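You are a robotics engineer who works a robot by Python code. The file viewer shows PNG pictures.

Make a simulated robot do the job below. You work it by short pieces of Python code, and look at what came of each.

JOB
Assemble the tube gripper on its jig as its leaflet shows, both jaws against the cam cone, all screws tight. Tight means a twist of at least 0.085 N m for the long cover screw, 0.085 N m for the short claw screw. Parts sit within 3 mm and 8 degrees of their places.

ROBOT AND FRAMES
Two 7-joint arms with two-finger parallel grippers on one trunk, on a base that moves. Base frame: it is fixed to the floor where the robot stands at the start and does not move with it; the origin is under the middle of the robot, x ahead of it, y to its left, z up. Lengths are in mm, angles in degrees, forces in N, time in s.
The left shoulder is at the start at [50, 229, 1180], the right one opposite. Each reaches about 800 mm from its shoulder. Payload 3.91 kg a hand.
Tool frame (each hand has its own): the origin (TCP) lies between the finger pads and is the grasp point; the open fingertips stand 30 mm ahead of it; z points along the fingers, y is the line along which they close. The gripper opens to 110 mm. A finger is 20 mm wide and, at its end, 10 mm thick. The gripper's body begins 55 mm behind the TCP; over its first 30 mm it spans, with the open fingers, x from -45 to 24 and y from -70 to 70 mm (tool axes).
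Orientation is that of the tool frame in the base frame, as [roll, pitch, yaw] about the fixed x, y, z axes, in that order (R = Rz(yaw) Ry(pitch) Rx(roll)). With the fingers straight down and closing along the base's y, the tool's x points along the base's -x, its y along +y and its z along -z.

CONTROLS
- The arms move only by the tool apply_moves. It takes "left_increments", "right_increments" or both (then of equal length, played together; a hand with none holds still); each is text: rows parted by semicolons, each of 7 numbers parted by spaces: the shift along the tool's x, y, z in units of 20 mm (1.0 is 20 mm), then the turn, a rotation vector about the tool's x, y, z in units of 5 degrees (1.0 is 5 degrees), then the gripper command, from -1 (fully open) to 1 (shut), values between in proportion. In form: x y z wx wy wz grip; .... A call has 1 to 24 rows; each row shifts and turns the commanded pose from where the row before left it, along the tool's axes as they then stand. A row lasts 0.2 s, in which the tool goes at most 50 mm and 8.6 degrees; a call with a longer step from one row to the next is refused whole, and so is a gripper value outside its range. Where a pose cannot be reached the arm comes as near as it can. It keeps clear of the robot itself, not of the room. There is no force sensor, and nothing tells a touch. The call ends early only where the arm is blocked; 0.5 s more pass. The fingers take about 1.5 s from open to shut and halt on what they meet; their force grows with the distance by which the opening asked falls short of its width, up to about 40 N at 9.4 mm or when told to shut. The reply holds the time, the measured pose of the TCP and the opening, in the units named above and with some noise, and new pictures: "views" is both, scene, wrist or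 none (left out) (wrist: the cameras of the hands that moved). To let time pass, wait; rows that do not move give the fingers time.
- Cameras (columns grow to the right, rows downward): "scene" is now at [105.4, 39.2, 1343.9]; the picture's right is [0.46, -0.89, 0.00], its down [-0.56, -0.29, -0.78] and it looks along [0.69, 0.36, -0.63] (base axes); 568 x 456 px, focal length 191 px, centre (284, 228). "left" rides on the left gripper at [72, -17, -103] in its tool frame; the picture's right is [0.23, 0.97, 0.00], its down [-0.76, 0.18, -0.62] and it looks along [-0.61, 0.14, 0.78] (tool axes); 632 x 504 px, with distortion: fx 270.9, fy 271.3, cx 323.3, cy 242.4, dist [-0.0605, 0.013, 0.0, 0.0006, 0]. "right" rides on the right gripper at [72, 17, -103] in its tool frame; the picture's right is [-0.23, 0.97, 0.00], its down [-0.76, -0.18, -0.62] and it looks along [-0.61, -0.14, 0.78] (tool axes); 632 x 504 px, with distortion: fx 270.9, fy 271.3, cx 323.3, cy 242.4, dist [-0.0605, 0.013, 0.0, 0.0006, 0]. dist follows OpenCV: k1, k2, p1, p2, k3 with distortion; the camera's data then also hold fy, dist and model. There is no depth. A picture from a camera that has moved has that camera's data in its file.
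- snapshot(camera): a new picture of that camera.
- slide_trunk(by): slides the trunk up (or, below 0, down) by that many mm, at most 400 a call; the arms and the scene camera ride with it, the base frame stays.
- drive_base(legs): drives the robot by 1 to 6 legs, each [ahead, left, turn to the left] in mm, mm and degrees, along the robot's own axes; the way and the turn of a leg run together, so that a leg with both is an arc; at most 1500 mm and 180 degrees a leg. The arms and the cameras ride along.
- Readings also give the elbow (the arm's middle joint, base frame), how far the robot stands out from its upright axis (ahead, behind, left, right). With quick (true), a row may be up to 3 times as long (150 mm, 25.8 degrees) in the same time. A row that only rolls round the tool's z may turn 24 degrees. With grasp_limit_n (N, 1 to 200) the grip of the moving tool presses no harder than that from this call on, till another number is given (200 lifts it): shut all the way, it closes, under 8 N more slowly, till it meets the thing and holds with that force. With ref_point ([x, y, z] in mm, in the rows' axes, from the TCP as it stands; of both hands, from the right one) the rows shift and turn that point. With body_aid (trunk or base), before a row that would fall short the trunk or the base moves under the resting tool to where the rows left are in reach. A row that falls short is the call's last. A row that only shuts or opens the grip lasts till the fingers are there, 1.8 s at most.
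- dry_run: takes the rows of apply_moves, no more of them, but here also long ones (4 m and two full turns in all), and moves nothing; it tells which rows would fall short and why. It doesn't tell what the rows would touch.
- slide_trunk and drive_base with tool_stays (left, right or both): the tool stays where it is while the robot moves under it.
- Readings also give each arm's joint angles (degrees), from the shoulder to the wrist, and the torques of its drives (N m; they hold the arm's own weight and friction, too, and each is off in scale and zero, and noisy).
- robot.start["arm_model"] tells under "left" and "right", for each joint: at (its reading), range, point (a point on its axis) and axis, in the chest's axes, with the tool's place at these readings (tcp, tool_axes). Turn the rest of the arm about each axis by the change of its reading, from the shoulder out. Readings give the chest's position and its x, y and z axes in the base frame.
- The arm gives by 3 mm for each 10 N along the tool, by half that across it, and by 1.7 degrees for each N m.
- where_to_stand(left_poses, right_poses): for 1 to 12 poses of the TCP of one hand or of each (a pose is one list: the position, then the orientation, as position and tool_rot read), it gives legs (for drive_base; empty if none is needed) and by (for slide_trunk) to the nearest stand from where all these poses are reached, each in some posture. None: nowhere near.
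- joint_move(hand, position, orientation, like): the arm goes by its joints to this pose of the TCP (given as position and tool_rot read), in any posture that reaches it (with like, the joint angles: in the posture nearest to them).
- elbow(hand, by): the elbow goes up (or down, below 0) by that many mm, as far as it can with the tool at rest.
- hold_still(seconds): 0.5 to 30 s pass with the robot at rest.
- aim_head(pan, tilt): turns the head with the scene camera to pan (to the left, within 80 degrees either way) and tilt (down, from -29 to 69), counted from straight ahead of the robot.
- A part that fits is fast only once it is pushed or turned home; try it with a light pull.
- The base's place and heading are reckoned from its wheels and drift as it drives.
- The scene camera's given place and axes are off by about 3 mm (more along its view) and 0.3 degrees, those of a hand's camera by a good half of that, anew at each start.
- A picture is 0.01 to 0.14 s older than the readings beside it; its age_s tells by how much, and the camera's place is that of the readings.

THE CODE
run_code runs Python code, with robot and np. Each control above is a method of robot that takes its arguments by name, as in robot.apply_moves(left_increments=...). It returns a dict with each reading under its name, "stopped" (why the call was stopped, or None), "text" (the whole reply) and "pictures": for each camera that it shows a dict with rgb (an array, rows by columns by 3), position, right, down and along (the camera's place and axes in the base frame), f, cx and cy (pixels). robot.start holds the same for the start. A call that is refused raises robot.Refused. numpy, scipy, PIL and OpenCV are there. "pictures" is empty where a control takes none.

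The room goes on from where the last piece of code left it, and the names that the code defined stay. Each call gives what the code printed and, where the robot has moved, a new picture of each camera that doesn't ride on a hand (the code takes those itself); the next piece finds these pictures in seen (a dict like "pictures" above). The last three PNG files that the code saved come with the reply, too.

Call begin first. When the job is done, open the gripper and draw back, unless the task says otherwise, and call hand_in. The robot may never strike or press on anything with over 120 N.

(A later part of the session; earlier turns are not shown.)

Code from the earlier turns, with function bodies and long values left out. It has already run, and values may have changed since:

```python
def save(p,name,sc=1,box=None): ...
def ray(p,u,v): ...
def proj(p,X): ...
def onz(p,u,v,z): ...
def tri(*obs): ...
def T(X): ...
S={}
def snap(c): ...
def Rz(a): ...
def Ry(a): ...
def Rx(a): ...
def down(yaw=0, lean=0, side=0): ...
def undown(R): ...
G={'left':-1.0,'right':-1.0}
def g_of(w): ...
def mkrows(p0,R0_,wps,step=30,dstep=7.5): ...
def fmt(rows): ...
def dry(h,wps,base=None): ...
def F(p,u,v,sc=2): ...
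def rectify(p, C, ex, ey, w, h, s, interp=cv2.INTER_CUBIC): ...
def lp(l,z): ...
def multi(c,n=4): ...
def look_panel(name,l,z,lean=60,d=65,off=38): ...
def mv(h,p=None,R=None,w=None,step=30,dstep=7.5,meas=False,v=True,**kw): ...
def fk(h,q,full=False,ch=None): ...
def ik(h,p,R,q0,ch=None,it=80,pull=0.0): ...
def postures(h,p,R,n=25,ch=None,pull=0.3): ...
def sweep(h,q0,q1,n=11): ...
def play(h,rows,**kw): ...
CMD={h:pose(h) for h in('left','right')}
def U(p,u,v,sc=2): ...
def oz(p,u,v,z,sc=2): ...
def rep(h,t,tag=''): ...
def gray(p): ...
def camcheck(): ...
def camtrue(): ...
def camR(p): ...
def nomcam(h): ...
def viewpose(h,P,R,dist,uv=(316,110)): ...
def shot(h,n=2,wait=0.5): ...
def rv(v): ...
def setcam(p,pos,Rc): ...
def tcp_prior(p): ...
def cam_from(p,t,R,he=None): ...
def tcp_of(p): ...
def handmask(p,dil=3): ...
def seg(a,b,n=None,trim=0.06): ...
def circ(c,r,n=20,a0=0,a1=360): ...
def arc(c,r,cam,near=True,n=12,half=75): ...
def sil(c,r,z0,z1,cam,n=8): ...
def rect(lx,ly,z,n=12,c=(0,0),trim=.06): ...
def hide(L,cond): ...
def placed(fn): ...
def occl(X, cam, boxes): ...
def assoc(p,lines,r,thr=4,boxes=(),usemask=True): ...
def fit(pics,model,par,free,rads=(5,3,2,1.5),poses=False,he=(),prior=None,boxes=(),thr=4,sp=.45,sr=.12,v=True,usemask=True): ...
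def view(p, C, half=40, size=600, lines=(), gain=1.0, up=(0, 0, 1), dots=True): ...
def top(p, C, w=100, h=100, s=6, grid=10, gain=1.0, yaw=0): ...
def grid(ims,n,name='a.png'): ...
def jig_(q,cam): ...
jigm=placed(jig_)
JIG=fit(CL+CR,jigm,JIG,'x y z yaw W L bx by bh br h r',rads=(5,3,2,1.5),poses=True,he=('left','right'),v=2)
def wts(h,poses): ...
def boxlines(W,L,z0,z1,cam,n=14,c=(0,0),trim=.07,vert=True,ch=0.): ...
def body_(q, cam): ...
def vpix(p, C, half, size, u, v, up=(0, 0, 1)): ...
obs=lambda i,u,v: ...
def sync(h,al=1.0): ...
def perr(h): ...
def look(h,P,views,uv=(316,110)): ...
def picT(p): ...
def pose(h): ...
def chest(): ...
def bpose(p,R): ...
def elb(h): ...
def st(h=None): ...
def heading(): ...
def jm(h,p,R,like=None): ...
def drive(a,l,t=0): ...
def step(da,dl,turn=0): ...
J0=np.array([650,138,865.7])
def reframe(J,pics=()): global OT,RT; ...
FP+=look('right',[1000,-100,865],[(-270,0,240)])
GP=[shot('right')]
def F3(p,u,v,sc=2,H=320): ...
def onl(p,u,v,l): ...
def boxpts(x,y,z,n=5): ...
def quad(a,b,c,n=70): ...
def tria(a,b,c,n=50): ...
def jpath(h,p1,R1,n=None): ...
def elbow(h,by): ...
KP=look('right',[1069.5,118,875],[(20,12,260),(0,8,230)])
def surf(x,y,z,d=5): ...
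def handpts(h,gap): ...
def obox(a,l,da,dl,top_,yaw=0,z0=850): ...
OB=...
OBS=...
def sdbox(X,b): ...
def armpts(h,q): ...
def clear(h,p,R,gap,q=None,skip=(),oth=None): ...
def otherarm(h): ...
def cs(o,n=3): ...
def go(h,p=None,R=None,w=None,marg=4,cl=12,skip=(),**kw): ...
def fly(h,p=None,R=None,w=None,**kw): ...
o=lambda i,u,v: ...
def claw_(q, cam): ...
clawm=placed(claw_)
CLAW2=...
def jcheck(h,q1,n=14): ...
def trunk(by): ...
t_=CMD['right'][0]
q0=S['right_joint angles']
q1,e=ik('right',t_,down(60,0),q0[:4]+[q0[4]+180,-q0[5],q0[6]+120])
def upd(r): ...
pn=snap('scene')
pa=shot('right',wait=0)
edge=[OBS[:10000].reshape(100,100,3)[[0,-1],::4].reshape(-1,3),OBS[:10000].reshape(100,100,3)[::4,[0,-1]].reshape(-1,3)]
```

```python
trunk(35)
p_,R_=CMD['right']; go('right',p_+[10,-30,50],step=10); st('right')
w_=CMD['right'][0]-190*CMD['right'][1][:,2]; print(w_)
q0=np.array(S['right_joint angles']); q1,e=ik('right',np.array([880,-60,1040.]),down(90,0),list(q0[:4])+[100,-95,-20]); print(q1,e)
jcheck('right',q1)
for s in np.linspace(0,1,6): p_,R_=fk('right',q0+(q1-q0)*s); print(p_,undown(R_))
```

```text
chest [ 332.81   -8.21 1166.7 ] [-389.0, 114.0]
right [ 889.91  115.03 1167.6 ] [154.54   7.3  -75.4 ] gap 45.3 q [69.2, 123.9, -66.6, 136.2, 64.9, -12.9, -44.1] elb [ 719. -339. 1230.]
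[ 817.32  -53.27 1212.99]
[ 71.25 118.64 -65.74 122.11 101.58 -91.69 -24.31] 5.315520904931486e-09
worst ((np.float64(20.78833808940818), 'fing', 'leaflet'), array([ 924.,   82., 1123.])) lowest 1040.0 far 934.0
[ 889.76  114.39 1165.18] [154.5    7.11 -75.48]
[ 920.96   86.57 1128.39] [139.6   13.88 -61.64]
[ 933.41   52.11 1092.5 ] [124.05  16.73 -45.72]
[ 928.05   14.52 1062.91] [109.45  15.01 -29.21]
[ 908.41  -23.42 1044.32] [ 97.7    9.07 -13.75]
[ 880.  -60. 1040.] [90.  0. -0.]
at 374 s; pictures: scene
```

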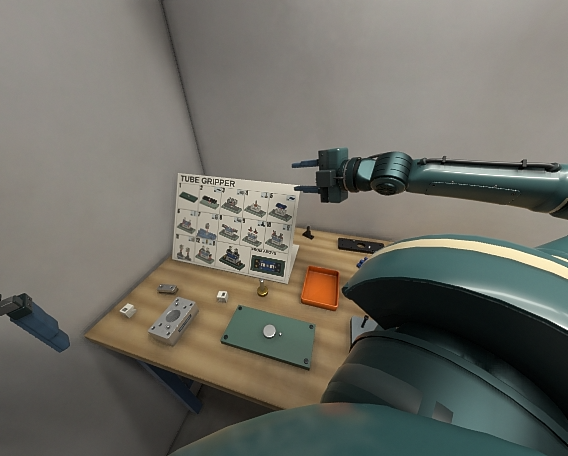

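```python
go('right',[895,40,1120],down(125,14,-48),step=10,dstep=4); st('right')
fly('right',[900,-50,1040],down(90,0),step=12,dstep=4); st('right')
def tipgrasp(P,yaw,lean,zlow,depth=18):
    # TCP pose: the pad point 'depth' ahead of the TCP lies over P, the lowest fingertip corner at zlow
    R=down(yaw,lean); l=np.radians(abs(lean)); zg=zlow+10*np.sin(l)+(30-depth)*np.cos(l)
    return np.array([P[0],P[1],zg])-depth*R[:,2],R
cb=np.array([CLAW2['x'],CLAW2['y'],0])+Rz(CLAW2['yaw'])@[0,2,0]
for lean in(30,35,40,45):
    p_,R_=tipgrasp(cb,90+CLAW2['yaw'],lean,854); q,e=ik('right',p_,R_,S['right_joint angles']); print(lean,p_,q.round(),cs(clear('right',p_,R_,40,q,('claw2','table')),4))
```

```text
right [ 893.94   40.42 1119.5 ] [125.14  14.1  -48.4 ] gap 45.3 q [62.9, 131.6, -57.7, 139.4, 80.5, -40.5, -31.9] elb [ 685. -344. 1265.]
right [ 899.88  -51.55 1038.8 ] [89.94  0.4  -0.2 ] gap 45.3 q [42.7, 123.8, -51.8, 118.0, 110.0, -75.5, -29.6] elb [ 738. -297. 1293.]
30 [1062.77  105.32  884.98] [ 38.  85. -56.  81.  97. -43. -16.] body-backwall 4, fing-backwall 22, body-claw2 38, cam-plate 46
35 [1062.22  104.11  884.31] [ 40.  88. -62.  83. 103. -34. -19.] body-backwall 8, fing-backwall 22, cam-plate 35, body-claw2 38
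40 [1061.7   102.98  883.41] [ 43.  90. -68.  84. 110. -26. -24.] body-backwall 11, fing-backwall 22, cam-plate 25, body-claw2 37
45 [1061.22  101.92  882.28] [ 46.  91. -75.  85. 121. -19. -35.] body-backwall 14, cam-plate 15, fing-backwall 22, cam-table 32
at 380 s; pictures: scene
```

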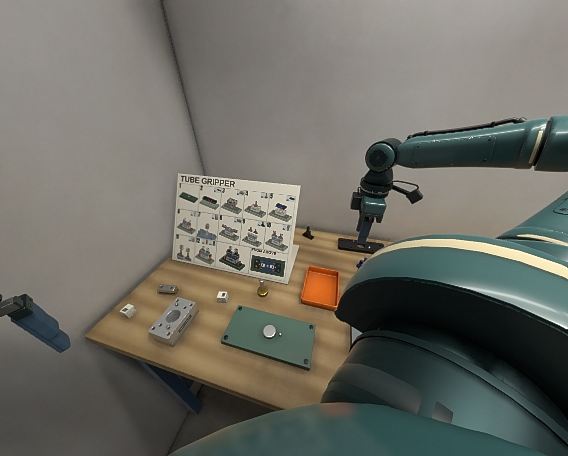

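```python
elbow('right',-170)
MP=look('right',[890,-150,860],[(45,0,300),(0,-5,300)])
im=top(MP[-1],[880,-130,852],420,320,2.6,grid=20); save(im,'a.png'); st('right')
```

```text
right [ 900.12  -51.41 1038.6 ] [89.84  0.3  -0.2 ] gap 45.3 q [115.6, 111.9, -95.4, 117.7, 90.1, -110.4, -23.6] elb [ 768. -299. 1121.]
45 0 near joint limit: [ 115.  121.  -89.  118.   89. -115.   -2.]
0 -5 near joint limit: [ 115.  116.  -92.  115.   90. -115.   10.]
Traceback (most recent call last):
  File "code60", line 4, in <module>
    im=top(MP[-1],[880,-130,852],420,320,2.6,grid=20); save(im,'a.png'); st('right')
           ~~^^^^
IndexError: list index out of range
at 382 s; pictures: scene
```

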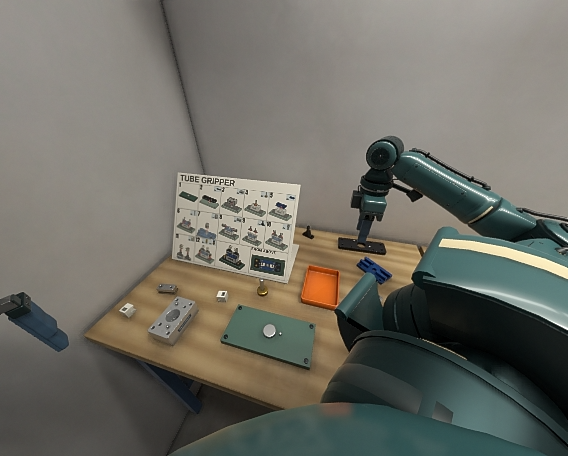

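```python
fly('right',[930,-120,1010],down(40,10),w=110); fly('right',[930,-130,1020],down(0,5))
pa=shot('right'); cam_from(pa,*tcp_prior(pa)); MP=[pa]
save(np.hstack([top(p,[890,-130,852],400,300,1.6,grid=20) for p in (pa,FP[2])]),'a.png'); st('right')
```

```text
right [ 929.75 -131.39 1020.9 ] [-0.26  5.3  -0.1 ] gap 109.7 q [100.1, 123.8, -86.8, 114.9, 85.6, -99.6, 50.5] elb [ 716. -348. 1142.]
at 387 s; pictures: scene, a.png
```

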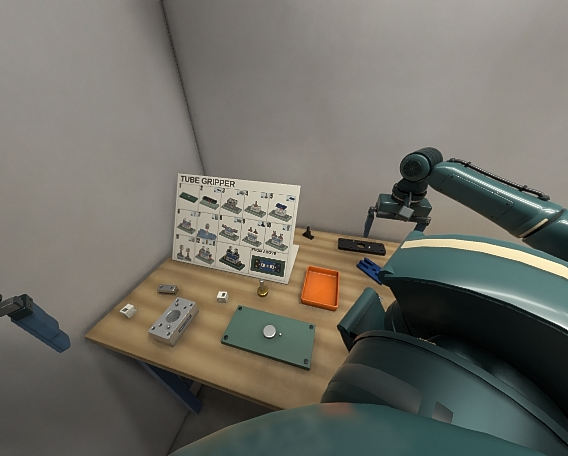

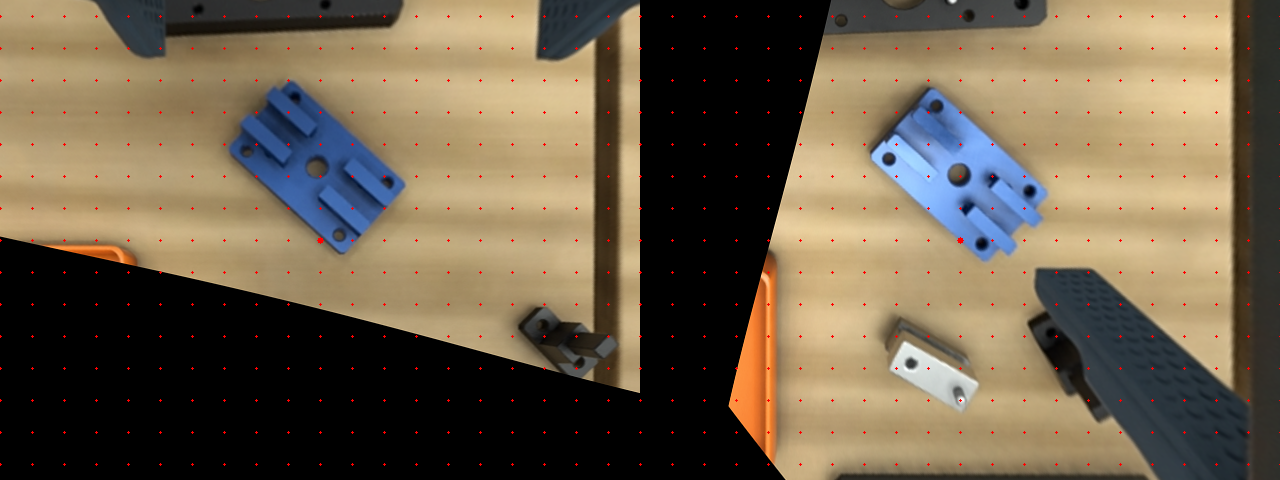

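```python
OB['claw1']=obox(826,-277,50,50,897); OB['cover']=obox(934,-128,58,96,875,-42); OB['claw2']=obox(1065.7,111.7,20,48,897.6,-24.5)
def grip(h,w,wait=2,**kw):
    G[h]=g_of(w); play(h,[[0,0,0,0,0,0,G[h]]],**kw)
    if wait: play(h,[[0,0,0,0,0,0,G[h]]]*wait)
    return S[h+'_finger_gap']
def pic(h,n=2,wait=.5):
    p=shot(h,n,wait); return cam_from(p,*tcp_prior(p))
pg,Rg=tipgrasp(cb,90+CLAW2['yaw'],40,854)
fly('right',[980,-20,990],down(65.5,30),w=42); fly('right',pg+[-8,0,62],Rg,step=15); st('right')
pa=pic('right'); c2=fit([pa],clawm,CLAW2,'x y yaw',rads=(5,3,1.5),thr=2)
save(view(pa,pg+[3,8,-5],50,600,[clawm(c2,pa['position'])],gain=1.8),'a.png')
```

```text
right [1053.59  101.52  944.3 ] [65.54 40.4   0.2 ] gap 42.2 q [104.3, 95.4, -116.8, 90.5, 99.0, -38.1, -15.7] elb [ 822. -240. 1153.]
x=1066.41(0.07) y=112.97(0.09) yaw=-24.27(0.36) | n [99] med px [0.27]
at 394 s; pictures: scene, a.png
```

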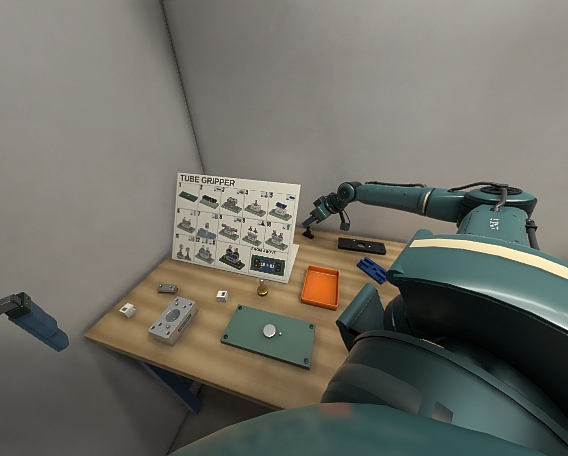

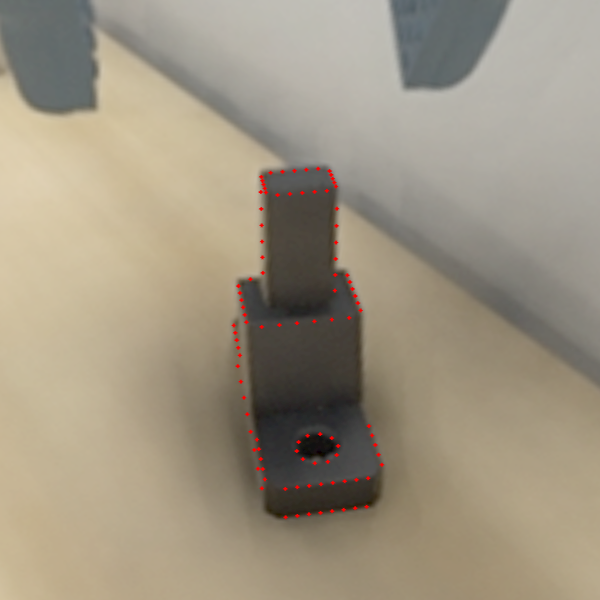

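```python
go('right',pg+[0,0,35],step=8,cl=6,skip=('claw2','table')); go('right',pg,step=6,cl=6,skip=('claw2','table')); st('right')
pa=pic('right')
print(grip('right',0,grasp_limit_n=25)); pb=pic('right')
go('right',pg+[-6,-4,50],step=6,cl=6,skip=('claw2','table')); pc=pic('right'); st('right')
grid([view(p,p['tcp'][0]+p['tcp'][1]@[0,0,15],45,410,gain=1.8) for p in(pa,pb,pc)],3)
```

```text
right [1060.69  102.45  881.3 ] [65.54 40.4   0.2 ] gap 42.2 q [96.9, 89.6, -123.2, 84.0, 111.3, -25.2, -25.5] elb [ 836. -213. 1159.]
19.8
right [1055.56   97.44  930.3 ] [65.44 40.4   0.2 ] gap 19.8 q [100.2, 94.8, -115.7, 89.4, 101.4, -35.3, -17.9] elb [ 824. -239. 1157.]
at 402 s; pictures: scene, a.png
```

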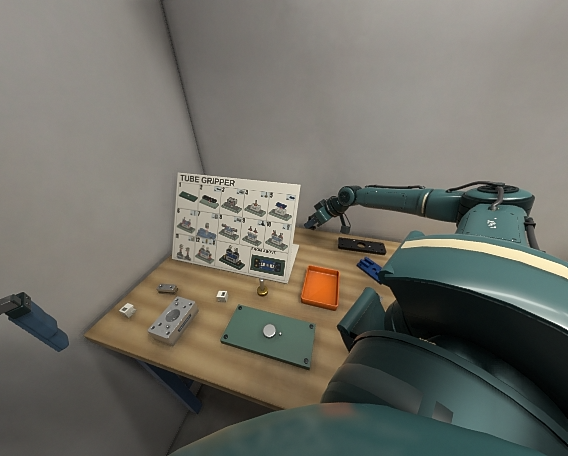

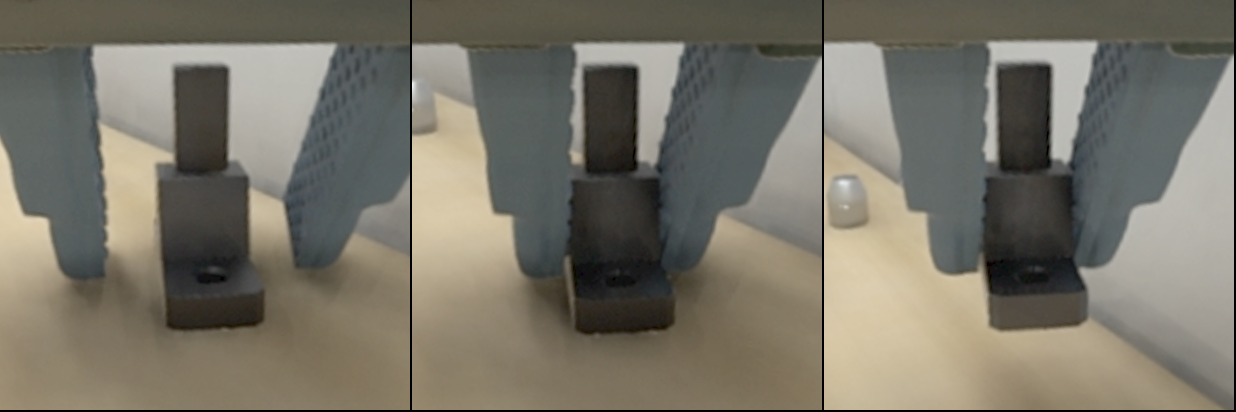

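```python
zc=pose('right')[0][2]
del OB['claw2']
fly('right',[1020,-10,970],down(50,40),step=20); fly('right',[990,-120,970],down(-10,40),step=20); st('right')
pp,Rp=tipgrasp([905,-230],-70,40,854)
fly('right',pp+[0,0,60],Rp,step=20); st('right')
go('right',pp+[0,0,10],step=8,cl=8,skip=('table',)); go('right',pp+[0,0,-1],step=2); st('right'); pa=pic('right')
grip('right',42); pb=pic('right')
go('right',pp+[0,0,65],step=8,cl=8,skip=('table',)); pc=pic('right')
c2=dict(CLAW2,x=905.,y=-228.,yaw=-160.); CLAW2=fit([pc],clawm,c2,'x y yaw',rads=(6,3,1.5),thr=2); OB['claw2']=obox(CLAW2['x'],CLAW2['y'],20,48,897.6,CLAW2['yaw'])
grid([view(p,[905,-230,872],45,410,gain=1.8) for p in(pa,pb,pc)],3)
```

```text
right [ 988.52 -119.42  969.  ] [-10.06  40.     0.1 ] gap 19.5 q [101.5, 125.8, -107.0, 125.0, 41.4, -75.8, 76.5] elb [ 702. -353. 1131.]
Traceback (most recent call last):
  File "code64", line 6, in <module>
    fly('right',pp+[0,0,60],Rp,step=20); st('right')
    ~~~^^^^^^^^^^^^^^^^^^^^^^^^^^^^^^^^
  File "code51", line 59, in fly
    go(h,p,R,w,**kw); e,a=perr(h)
    ~~^^^^^^^^^^^^^^
  File "code51", line 50, in go
    if (m<np.minimum(marg,m0-1)).any(): raise Exception('near joint limit: %s'%np.round(jp[int(m.min(1).argmin())][0]))
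                                        ^^^^^^^^^^^^^^^^^^^^^^^^^^^^^^^^^^^^^^^^^^^^^^^^^^^^^^^^^^^^^^^^^^^^^^^^^^^^^^^
Exception: near joint limit: [ 107.  129. -115.  126.   42. -112.  124.]
at 409 s; pictures: scene
```

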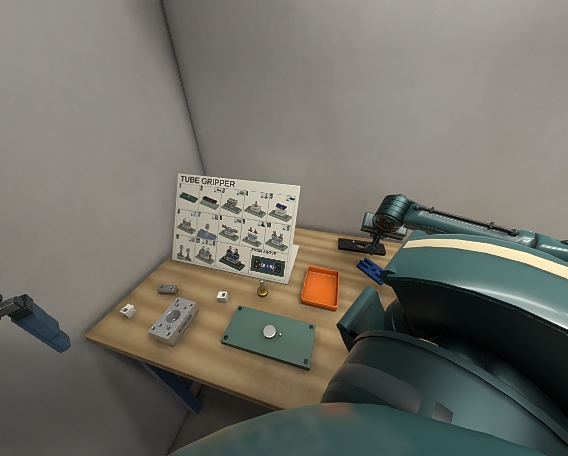

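```python
pp,Rp=tipgrasp([922,15],60,40,854)
fly('right',[960,-40,960],down(40,40),step=20); fly('right',pp+[0,0,60],Rp,step=20); st('right')
go('right',pp+[0,0,10],step=8,cl=6,skip=('table',)); go('right',pp+[0,0,-1],step=2); st('right'); pa=pic('right')
grip('right',38); pb=pic('right')
go('right',pp+[0,0,65],step=8,cl=6,skip=('table',)); pc=pic('right')
c2=dict(CLAW2,x=921.,y=13.,yaw=-30.); CLAW2=fit([pc],clawm,c2,'x y yaw',rads=(6,3,1.5),thr=2); OB['claw2']=obox(CLAW2['x'],CLAW2['y'],20,48,897.6,CLAW2['yaw'])
grid([view(p,[922,15,872],45,410,gain=1.8) for p in(pa,pb,pc)],3)
```

```text
right [916.78   5.41 944.  ] [59.84 40.    0.5 ] gap 19.5 q [89.0, 125.0, -105.6, 126.7, 77.7, -36.6, 4.6] elb [ 706. -352. 1163.]
right [916.88   2.78 882.7 ] [60.04 39.7  -0.2 ] gap 19.5 q [89.6, 121.0, -117.9, 122.8, 66.4, -27.0, 10.7] elb [ 721. -341. 1153.]
x=920.83(0.07) y=12.81(0.08) yaw=-30.24(0.31) | n [100] med px [0.26]
at 421 s; pictures: scene, a.png
```

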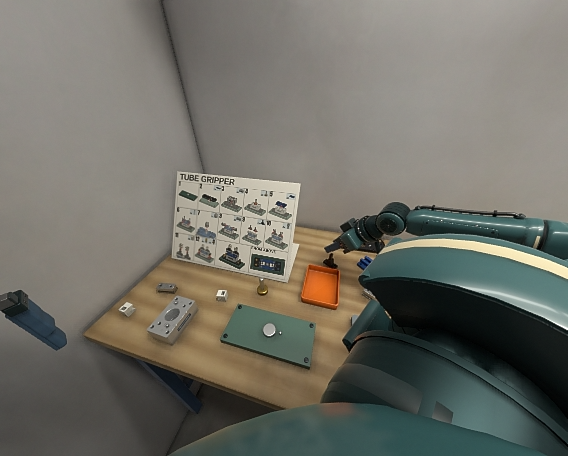

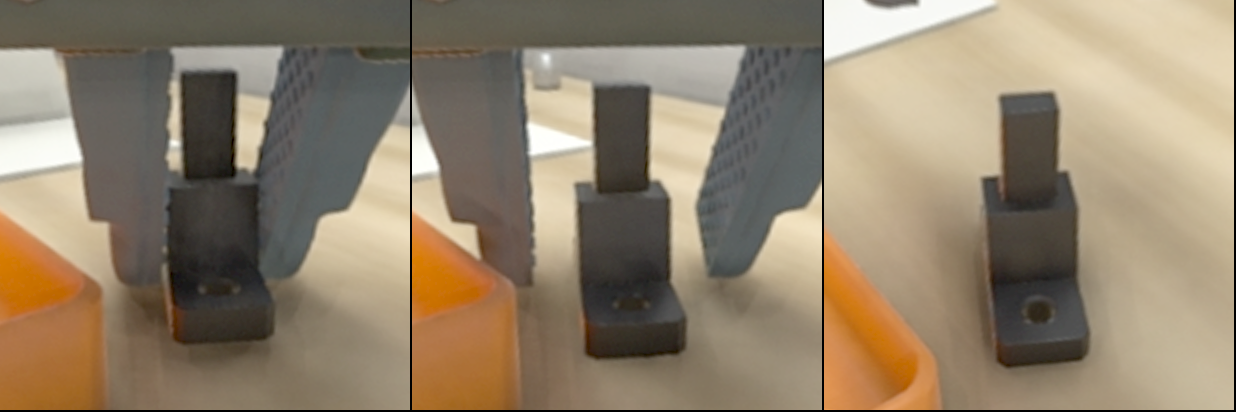

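```python
fly('right',[1000,40,975],down(72,42),w=42,step=20); st('right')
for yaw in(66,70,74,78):
    for lean in(42,47,52):
        p_,R_=tipgrasp([1074,301],yaw,lean,853); p_=p_+7*(R_[:,1] if R_[0,1]<0 else -R_[:,1])
        q,e=ik('right',p_,R_,S['right_joint angles']); print(yaw,lean,'%.0f'%e,q.round(),cs([c for c in clear('right',p_,R_,42,q,('cone','table'))],4))
```

```text
right [1000.15   37.51  976.1 ] [71.64 41.9  -0.  ] gap 41.7 q [92.0, 111.5, -100.7, 104.3, 105.2, -42.7, -27.5] elb [ 766. -311. 1161.]
66 42 0 [  81.   60. -106.   63.  103.  -25.   -8.] fore-leaflet -0, body-backwall 10, cam-leaflet 12, fing-backwall 20
66 47 0 [  81.   61. -108.   65.  104.  -18.   -8.] fore-leaflet 8, cam-leaflet 13, body-backwall 13, body-leaflet 14
66 52 0 [  79.   63. -108.   67.  106.  -11.  -10.] body-leaflet 7, cam-leaflet 14, cam-table 14, fore-leaflet 16
70 42 0 [  81.   60. -105.   61.  112.  -27.  -20.] fore-leaflet 5, body-backwall 8, fing-backwall 20, cam-leaflet 21
70 47 0 [  79.   61. -105.   63.  117.  -20.  -25.] body-backwall 11, fore-leaflet 15, body-leaflet 16, fing-backwall 20
70 52 0 [  76.   63. -102.   64.  123.  -14.  -33.] body-leaflet 12, body-backwall 13, cam-table 14, fing-backwall 20
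74 42 0 [  80.   59. -104.   58.  120.  -29.  -32.] body-backwall 6, fore-leaflet 11, fing-backwall 20, body-leaflet 26
74 47 0 [  78.   61. -104.   60.  127.  -23.  -38.] body-backwall 8, fing-backwall 20, fore-leaflet 21, body-leaflet 22
74 52 0 [ 74.  62. -99.  61. 135. -19. -48.] body-backwall 10, cam-table 14, body-leaflet 18, fing-backwall 21
78 42 0 [  80.   58. -104.   55.  128.  -32.  -42.] body-backwall 4, fore-leaflet 15, fing-backwall 19, wrist-backwall 28
78 47 0 [  77.   60. -102.   57.  135.  -27.  -50.] body-backwall 6, fing-backwall 20, fore-leaflet 26, cam-table 26
78 52 0 [ 73.  62. -98.  58. 144. -23. -60.] body-backwall 7, cam-table 14, fing-backwall 20, body-leaflet 24
at 423 s; pictures: scene
```

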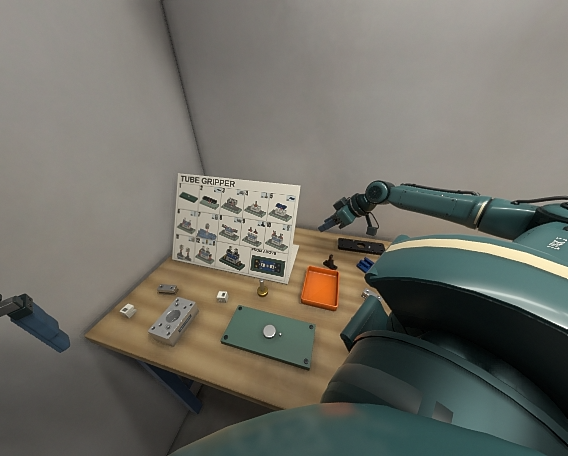

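```python
elbow('right',-90)
pg,Rg=tipgrasp([1074,301],72,47,853); offv=7*(Rg[:,1] if Rg[0,1]<0 else -Rg[:,1]); pg=pg+offv; print(pg)
fly('right',[1055,130,930],Rg,step=15,cl=8); st('right')
fly('right',pg+[-2,-55,25],Rg,step=10,cl=8); st('right'); print(cs(clear('right',*CMD['right'],42,S['right_joint angles']),4))
pa=pic('right')
def cone_(q,cam):
    return sil(np.zeros(2),q['r'],0,q['h1'],cam,6)+[arc(np.zeros(3),q['r'],cam,True,10,70),arc(np.array([0,0,q['H']]),q['rt'],cam,False,8,70)]
conem=placed(cone_)
CONE=fit([pa,GP[2],KP[0]],conem,dict(x=1074.,y=301.,z=850.,yaw=0,r=8.7,h1=12,H=24,rt=6),'x y z r H rt',rads=(4,2,1.5),thr=2,poses=True)
grid([view(pa,[1074,301,862],25,500,[conem(CONE,pa['position'])]),view(pa,[1050,280,880],110,700)],2)
```

```text
right [999.97  37.98 975.8 ] [71.64 41.9  -0.  ] gap 41.7 q [133.0, 118.7, -123.3, 104.2, 89.1, -61.4, -24.6] elb [ 752. -296. 1069.]
[1063.27  290.64  880.77]
Traceback (most recent call last):
  File "code67", line 4, in <module>
    fly('right',[1055,130,930],Rg,step=15,cl=8); st('right')
    ~~~^^^^^^^^^^^^^^^^^^^^^^^^^^^^^^^^^^^^^^^^
  File "code51", line 59, in fly
    go(h,p,R,w,**kw); e,a=perr(h)
    ~~^^^^^^^^^^^^^^
  File "code51", line 50, in go
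    if (m<np.minimum(marg,m0-1)).any(): raise Exception('near joint limit: %s'%np.round(jp[int(m.min(1).argmin())][0]))
                                        ^^^^^^^^^^^^^^^^^^^^^^^^^^^^^^^^^^^^^^^^^^^^^^^^^^^^^^^^^^^^^^^^^^^^^^^^^^^^^^^
Exception: near joint limit: [ 137.   99. -147.   90.  105.  -36.  -30.]
at 425 s; pictures: scene
```

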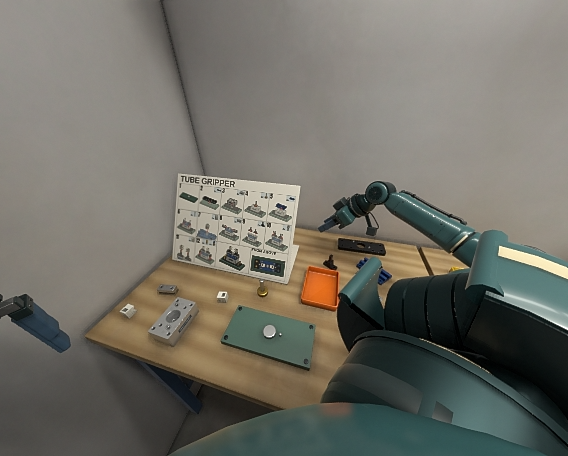

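```python
elbow('right',100)
fly('right',[1055,200,935],Rg,step=12,cl=8); st('right')
q0=np.array(S['right_joint angles']); print(cs(clear('right',*CMD['right'],42,q0),4))
elbow('right',-70); print(cs(clear('right',*CMD['right'],42,S['right_joint angles']),4))
q,e=ik('right',pg,Rg,S['right_joint angles']); print(q.round(),cs(clear('right',pg,Rg,42,q,('cone','table')),4))
```

```text
right [999.77  38.76 976.1 ] [71.84 42.    0.  ] gap 41.7 q [91.7, 111.3, -100.6, 104.2, 105.4, -42.4, -27.6] elb [ 768. -308. 1161.]
right [1053.56  199.83  935.7 ] [72.24 46.8  -0.1 ] gap 41.7 q [84.9, 80.7, -103.2, 81.4, 110.5, -26.9, -24.6] elb [ 853. -169. 1159.]
body-backwall 18, fing-backwall 29, wrist-leaflet 39, body-leaflet 48
right [1053.22  199.72  935.3 ] [72.24 46.9  -0.3 ] gap 41.7 q [25.8, 75.0, -29.3, 81.7, 91.4, -40.1, -20.1] elb [ 840. -181. 1090.]
body-backwall 20, fing-backwall 30, body-leaflet 47, fore-leaflet 50
[ 41.  53. -34.  62.  78. -44. -24.] body-backwall 9, body-leaflet 19, fing-backwall 20, cam-leaflet 25
at 432 s; pictures: scene
```

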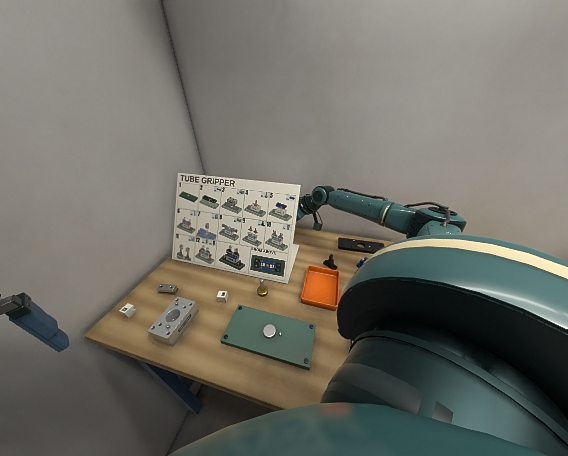

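```python
pa0=pic('right')
fly('right',pg+[-3,-40,25],Rg,step=8,cl=8); st('right')
pa=pic('right')
def cone_(q,cam):
    return sil(np.zeros(2),q['r'],0,q['h1'],cam,6)+[arc(np.zeros(3),q['r'],cam,True,10,70),arc(np.array([0,0,q['H']]),q['rt'],cam,False,8,70)]
conem=placed(cone_)
CONE=fit([pa,pa0,GP[2],KP[0]],conem,dict(x=1074.,y=301.,z=850.,yaw=0,r=8.7,h1=12,H=24,rt=6),'x y z r H rt',rads=(4,2,1.5),thr=2,poses=True)
grid([view(pa,[1074,301,862],25,500,[conem(CONE,pa['position'])]),view(pa,[1050,280,880],110,700)],2)
```

```text
right [1058.56  249.83  906.1 ] [72.24 46.9  -0.3 ] gap 41.7 q [35.1, 62.8, -32.8, 72.1, 82.4, -43.2, -20.9] elb [ 846. -125. 1055.]
x=1073.38(0.58) y=301.73(1.36) z=849.93(0.84) r=9.95(0.11) H=23.42(0.41) rt=6.30(0.52) | n [30, 30, 30, 30] med px [0.08 0.06 0.13 0.1 ]
at 435 s; pictures: scene, a.png
```

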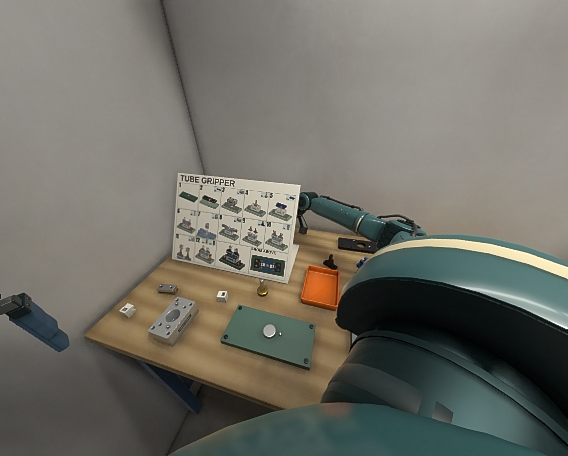

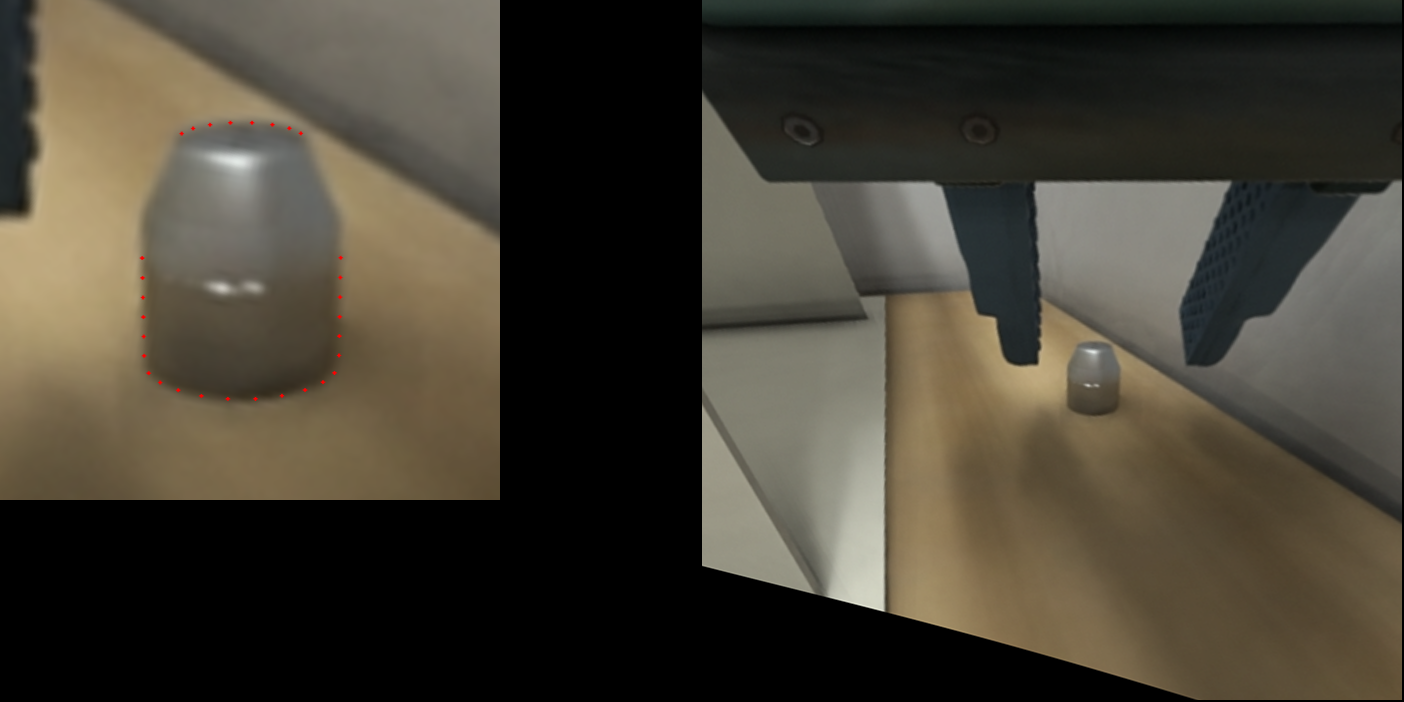

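```python
pg,Rg=tipgrasp([1073.4,301.7],72,47,853.5); pg=pg+offv*5/7
go('right',pg+[0,0,24],step=6,cl=6,skip=('cone','table')); go('right',pg,step=4,cl=6,skip=('cone','table')); st('right'); pa=pic('right')
print(grip('right',0,grasp_limit_n=15)); pb=pic('right'); zpick=CMD['right'][0][2]
go('right',pg+[-4,-8,25],step=4,cl=6,skip=('cone','table')); pc=pic('right'); st('right')
grid([view(p,p['tcp'][0]+p['tcp'][1]@[0,0,15],45,410,gain=1.4) for p in(pa,pb,pc)],3)
```

```text
right [1064.63  289.87  881.  ] [72.24 46.9  -0.2 ] gap 41.7 q [41.2, 53.5, -34.7, 61.5, 78.6, -43.4, -25.0] elb [ 840.  -80. 1033.]
19.2
right [1061.34  282.17  906.  ] [71.74 46.9   0.5 ] gap 19.2 q [40.7, 56.9, -33.8, 66.5, 78.6, -45.8, -21.3] elb [ 842.  -94. 1043.]
at 445 s; pictures: scene, a.png
```

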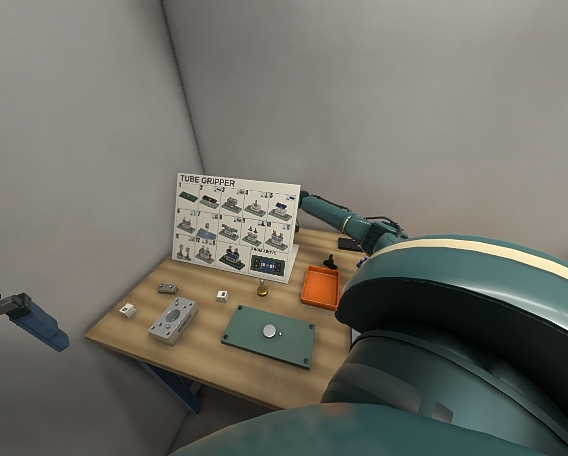

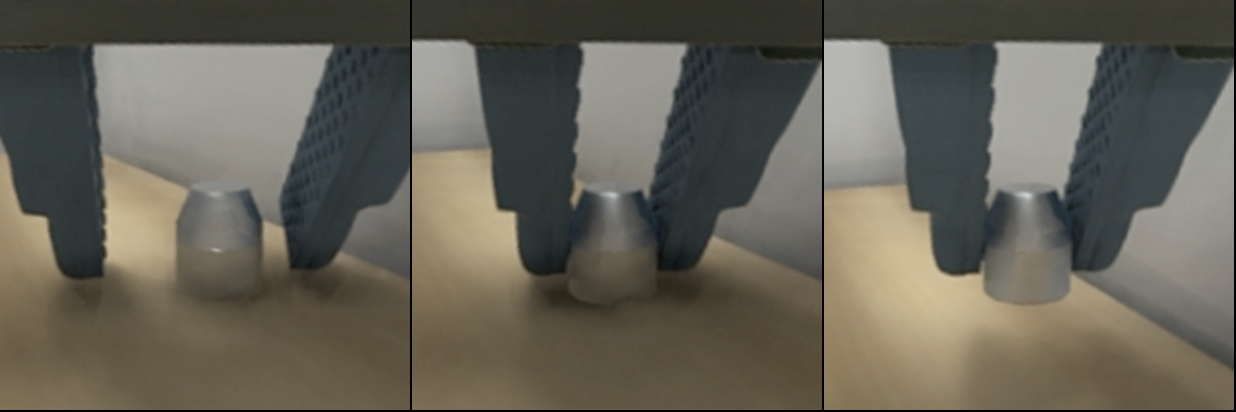

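```python
del OB['cone']
go('right',[1057,245,912],step=8,cl=6); fly('right',[1053,200,935],step=10,cl=8); elbow('right',70)
fly('right',[1000,40,975],Rg,step=15); st('right')
pp,Rp=tipgrasp([885,-58],75,47,853.5)
fly('right',pp+[0,0,70],Rp,step=12); st('right')
go('right',pp+[0,0,12],step=6,cl=6,skip=('table',)); sync('right',.4); go('right',pp+[0,0,0],step=2); st('right'); pa=pic('right')
grid([view(p,p['tcp'][0]+p['tcp'][1]@[0,0,15],45,410,gain=1.4) for p in(pa,)],1)
```

```text
right [1052.67  199.25  933.9 ] [71.74 46.8   0.3 ] gap 19.2 q [77.4, 81.1, -94.8, 81.6, 109.2, -27.6, -24.3] elb [ 853. -173. 1154.]
right [1002.31   39.3   974.9 ] [72.54 47.2  -0.2 ] gap 19.2 q [78.3, 112.0, -94.3, 103.9, 119.4, -32.2, -39.4] elb [ 767. -309. 1182.]
right [881.55 -71.15 951.  ] [75.34 47.2  -0.3 ] gap 19.2 q [84.7, 141.2, -107.1, 122.8, 124.4, -36.0, -59.9] elb [ 624. -382. 1179.]
Traceback (most recent call last):
  File "code71", line 7, in <module>
    go('right',pp+[0,0,12],step=6,cl=6,skip=('table',)); sync('right',.4); go('right',pp+[0,0,0],step=2); st('right'); pa=pic('right')
                                                                           ~~^^^^^^^^^^^^^^^^^^^^^^^^^^^
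  File "code51", line 54, in go
    if c: raise Exception('too close at %.2f of the way: %s'%(s,cs(c)))
          ^^^^^^^^^^^^^^^^^^^^^^^^^^^^^^^^^^^^^^^^^^^^^^^^^^^^^^^^^^^^^
Exception: too close at 1.00 of the way: fing-table 3
at 461 s; pictures: scene
```

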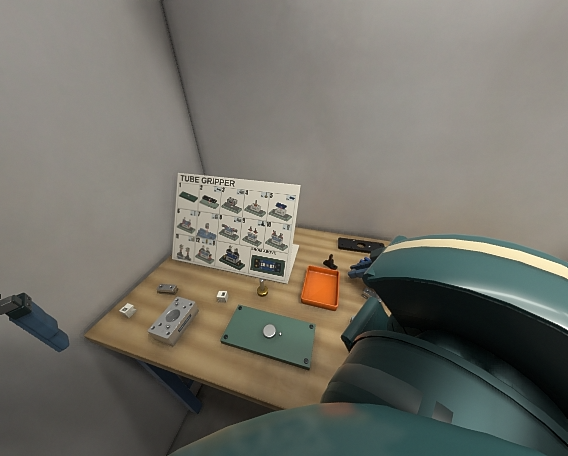

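```python
go('right',pp+[0,0,-1],step=2,cl=6,skip=('table',)); st('right'); pa=pic('right')
grip('right',36); pb=pic('right')
go('right',pp+[0,0,60],step=6,cl=6,skip=('table',)); pc=pic('right')
CONE=fit([pc],conem,dict(CONE,x=885.,y=-58.,z=850.),'x y',rads=(5,2,1.5),thr=2); OB['cone']=obox(CONE['x'],CONE['y'],20,20,874)
grid([view(p,[885,-58,862],40,410,gain=1.4) for p in(pa,pb,pc)],3)
```

```text
right [880.85 -69.92 881.5 ] [75.14 47.2  -0.2 ] gap 19.2 q [92.0, 137.7, -122.2, 117.5, 121.8, -29.8, -66.6] elb [ 641. -381. 1150.]
x=884.24(0.13) y=-55.68(0.16) | n [30] med px [0.31]
at 468 s; pictures: scene, a.png
```

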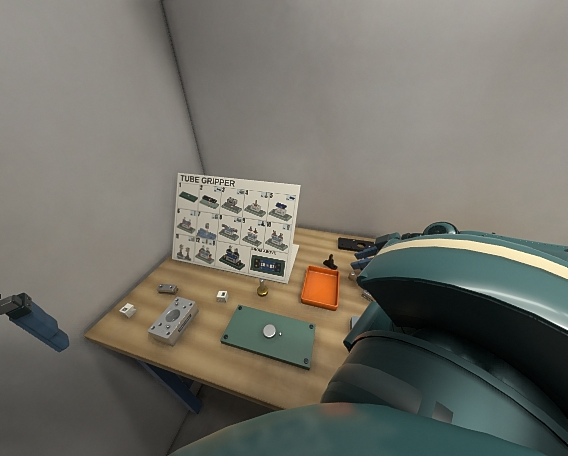

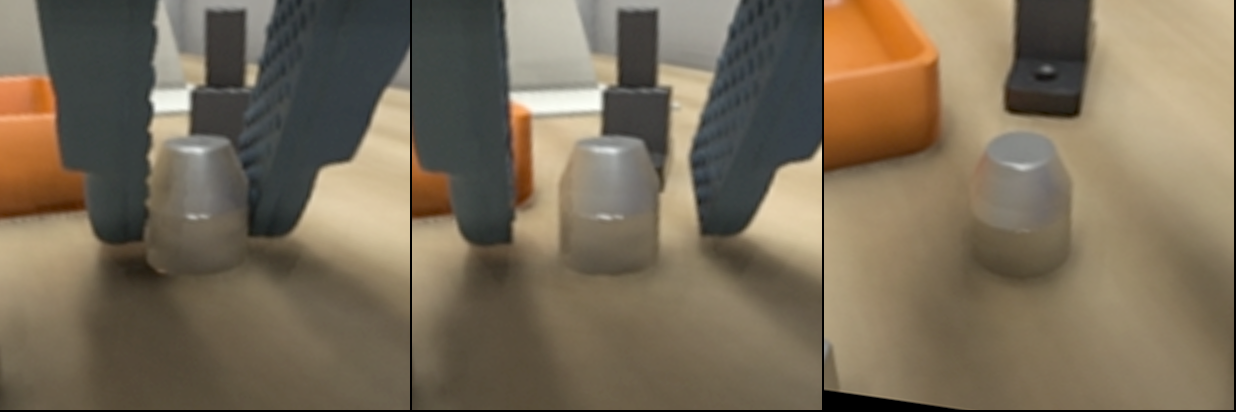

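```python
fly('right',[930,-40,1000],down(80,25),step=15,w=90); st('right')
PL=look('right',[1048,-93,865],[(88,0,240),(60,10,230),(15,10,220)])
def plate_(q,cam):  # origin: centre of the top face
    L=boxlines(q['W'],q['L'],-q['H'],0,cam,n=18,trim=.13,vert=False)+[circ((0,0,0),q['rb'],28)]
    L+=[circ((sx*21.6,sy*38.05,0),q['rs'],10) for sx in(-1,1) for sy in(-1,1)]
    L+=[circ((s*q['fx'],q['fy'],0),q['r1'],10) for s in(-1,1)]+[circ((s*q['fx'],-q['fy'],0),q['r2'],10) for s in(-1,1)]
    L+=[arc(np.array([0,0,-q['H']]),q['rb'],cam,False,8,35)]
    return L
platem=placed(plate_)
grid([top(p,[1048,-93,865],200,90,3.1,gain=2) for p in PL],2); st('right')
```

```text
right [ 929.28  -40.64 1000.2 ] [79.74 24.9   0.1 ] gap 89.9 q [63.5, 124.7, -76.7, 115.0, 114.4, -54.7, -35.1] elb [ 718. -333. 1242.]
60 10 too close at 0.50 of the way: body-backwall 10
15 10 too close at 0.22 of the way: body-backwall 8
right [1047.84  -71.17  995.3 ] [88.04 -0.2   0.1 ] gap 89.9 q [51.4, 101.1, -56.8, 80.7, 97.5, -86.5, -46.5] elb [ 810. -254. 1201.]
at 472 s; pictures: scene, a.png
```

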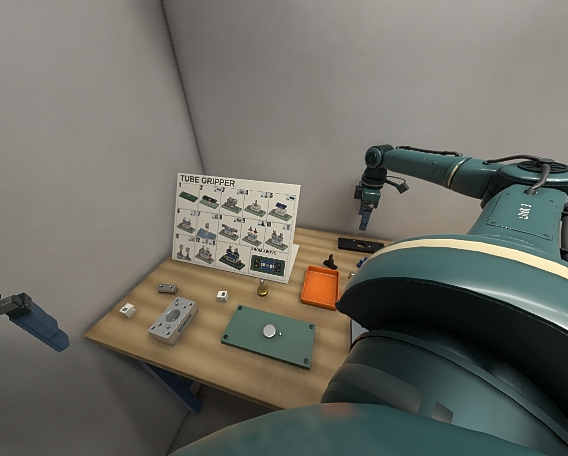

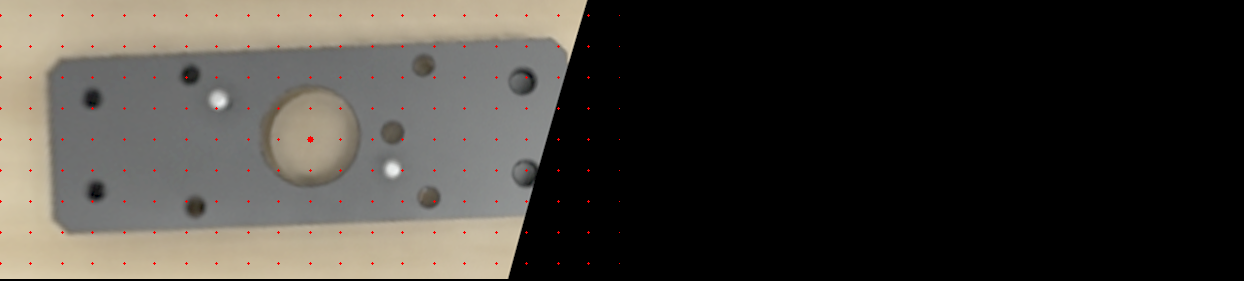

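```python
PLATE=dict(x=1049.,y=-93.,z=863.,yaw=2.3,W=58.,L=170.,H=13.,rb=16.5,rs=3.6,fx=15.3,fy=70.,r1=3.3,r2=4.5)
ps_=PL+[FP[0],FP[1],FP[2],FP[-1],MP[0]]
PLATE=fit(ps_,platem,PLATE,'x y z yaw W L H rb rs fx fy r1 r2',rads=(4,3,2,1.5),poses=True,thr=2)
grid([view(p,[1049,-93,860],(95,55),620,[platem(PLATE,p['position'])],gain=2,up=(1,0,0.2)) for p in ps_[:4]],2)
```

```text
x=1048.69(0.27) y=-93.41(0.23) z=863.58(0.42) yaw=2.30(0.07) W=57.72(0.12) L=169.32(0.29) H=11.82(0.18) rb=16.00(0.07) rs=2.64(0.06) fx=14.93(0.09) fy=69.89(0.13) r1=2.62(0.09) r2=3.64(0.08) | n [164, 206, 206, 145, 204, 164] med px [0.23 0.12 0.14 0.24 0.18 0.16]
at 472 s; pictures: a.png
```

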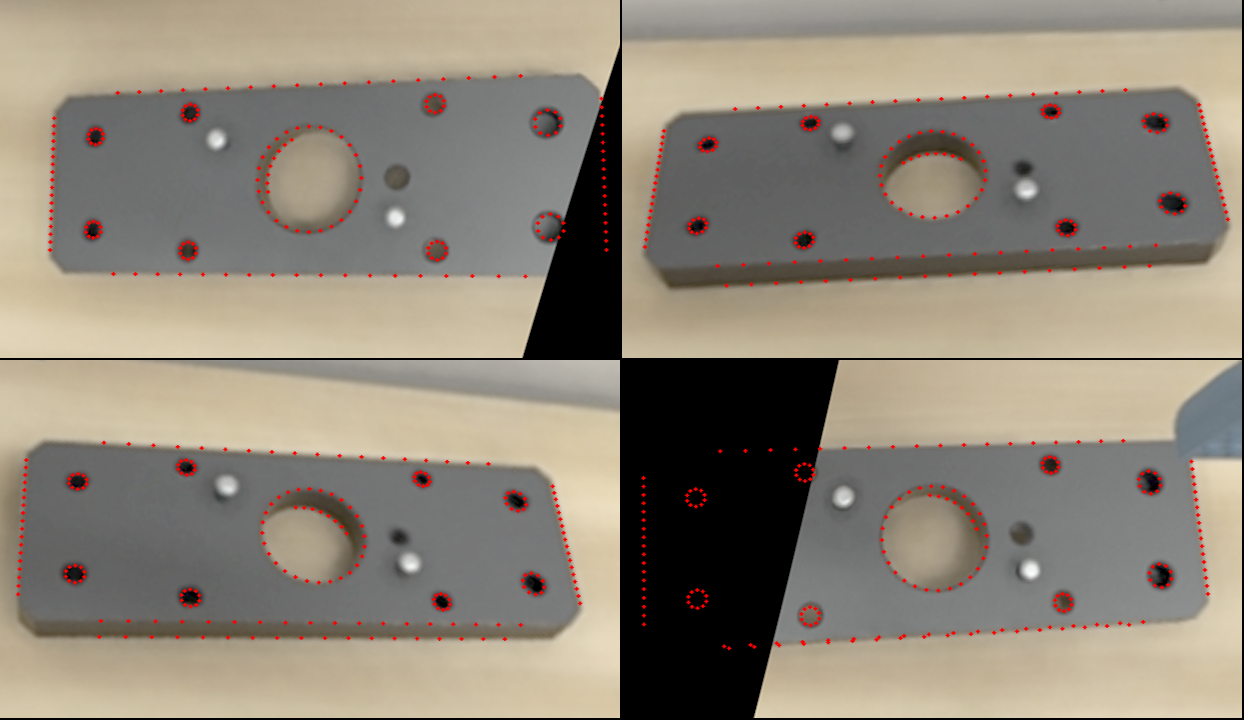

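```python
OB['plate']=obox(1048.7,-93.4,58,170,870,2.3)
Rg=down(90+PLATE['yaw']); pg=np.array([PLATE['x'],PLATE['y'],884.])
fly('right',pg+[0,0,45],Rg,w=78,step=15); pa=pic('right'); c2=fit([pa],platem,PLATE,'x y z yaw',rads=(4,2,1.5),thr=2)
go('right',pg,step=5,cl=6,skip=('plate','table')); st('right')
print(grip('right',0,grasp_limit_n=200)); pb=pic('right')
go('right',pg+[0,0,40],step=5,cl=6,skip=('plate','table')); pc=pic('right'); st('right'); del OB['plate']
grid([p['rgb'][:300] for p in(pb,pc)],2)
```

```text
x=1048.68(0.06) y=-93.48(0.05) z=863.15(0.16) yaw=2.40(0.08) | n [170] med px [0.21]
right [1047.95  -93.52  883.8 ] [92.44 -0.2  -0.  ] gap 77.9 q [45.3, 98.8, -71.6, 78.0, 102.1, -66.3, -54.3] elb [ 817. -247. 1191.]
57.8
right [1048.57  -93.9   924.9 ] [92.34  0.2  -0.1 ] gap 57.8 q [46.9, 101.7, -67.2, 79.7, 101.9, -72.2, -54.2] elb [ 810. -256. 1204.]
at 482 s; pictures: scene, a.png
```

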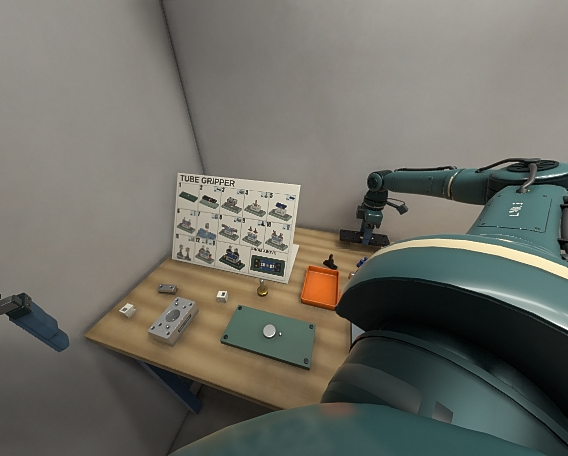

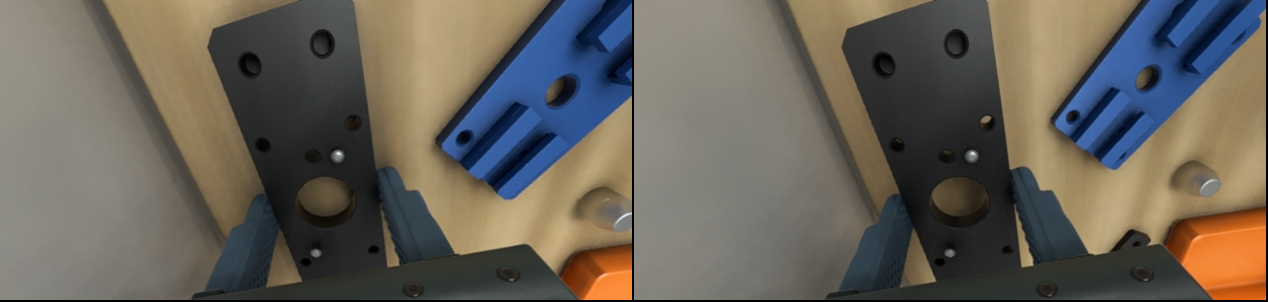

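```python
fly('right',[1020,-70,1000],step=15); fly('right',[800,60,1010],down(100,0),step=20); st()
step(-35,0); step(0,0,-45); st()
r=upd(robot.aim_head(pan=0,tilt=45))
```

```text
left [ 417.85  368.28 1105.1 ] [63.04  0.3   0.2 ] gap 109.9 q [103.6, 37.0, -81.6, 115.3, -73.2, 100.3, -96.5] elb [ 139.  452. 1236.]
right [ 799.75   61.15 1009.7 ] [99.64 -0.1  -0.1 ] gap 57.8 q [53.5, 96.0, -49.5, 132.6, 95.4, -90.7, -1.6] elb [ 823. -239. 1194.]
chest [ 298.97   -8.23 1173.5 ] heading 60.28317619096295 []
chest [ 299.22   -8.82 1173.5 ] heading 15.849965851126987 []
left [ 623.35  201.94 1106.1 ] [18.74  0.2   0.4 ] gap 109.9 q [103.6, 37.0, -81.6, 115.3, -73.2, 100.4, -96.5] elb [ 479.  461. 1239.]
right [ 680.64 -285.61 1009.6 ] [55.24  0.1   0.  ] gap 57.8 q [53.5, 96.2, -49.6, 132.6, 95.4, -90.5, -1.7] elb [ 489. -516. 1197.]
at 492 s; pictures: scene
```

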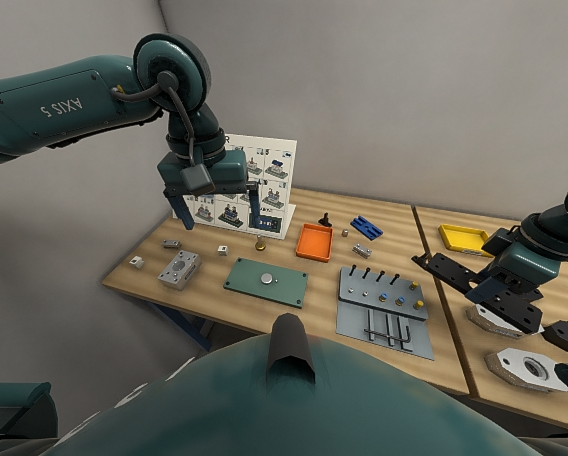

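```python
JB=look('left',J0,[(10,0,330),(60,0,260),(-20,15,240)])
J2=fit(JB,jigm,JIG,'x y z yaw',rads=(16,8,4,2),poses=True)
reframe(J2,JB)
grid([view(p,J0,(125,70),620,[jigm(JIG,p['position'])],up=(1,0,0)) for p in JB[:2]],2); st()
```

```text
x=648.97(0.32) y=140.64(0.33) z=865.39(0.30) yaw=0.61(0.08) | n [168, 116, 157] med px [0.15 0.17 0.13]
reframed by [ 1.   -2.65 -0.  ] -0.60758484022609
left [640.59 151.23 996.6 ] [-20.87  14.9   -0.1 ] gap 109.9 q [94.1, 35.2, -93.0, 125.8, -99.9, 78.9, -124.2] elb [ 501.  454. 1192.]
right [ 678.95 -287.73 1009.  ] [54.63 -0.    0.  ] gap 57.8 q [53.8, 96.1, -50.0, 132.6, 95.2, -90.5, -1.7] elb [ 481. -514. 1195.]
at 501 s; pictures: scene, a.png
```

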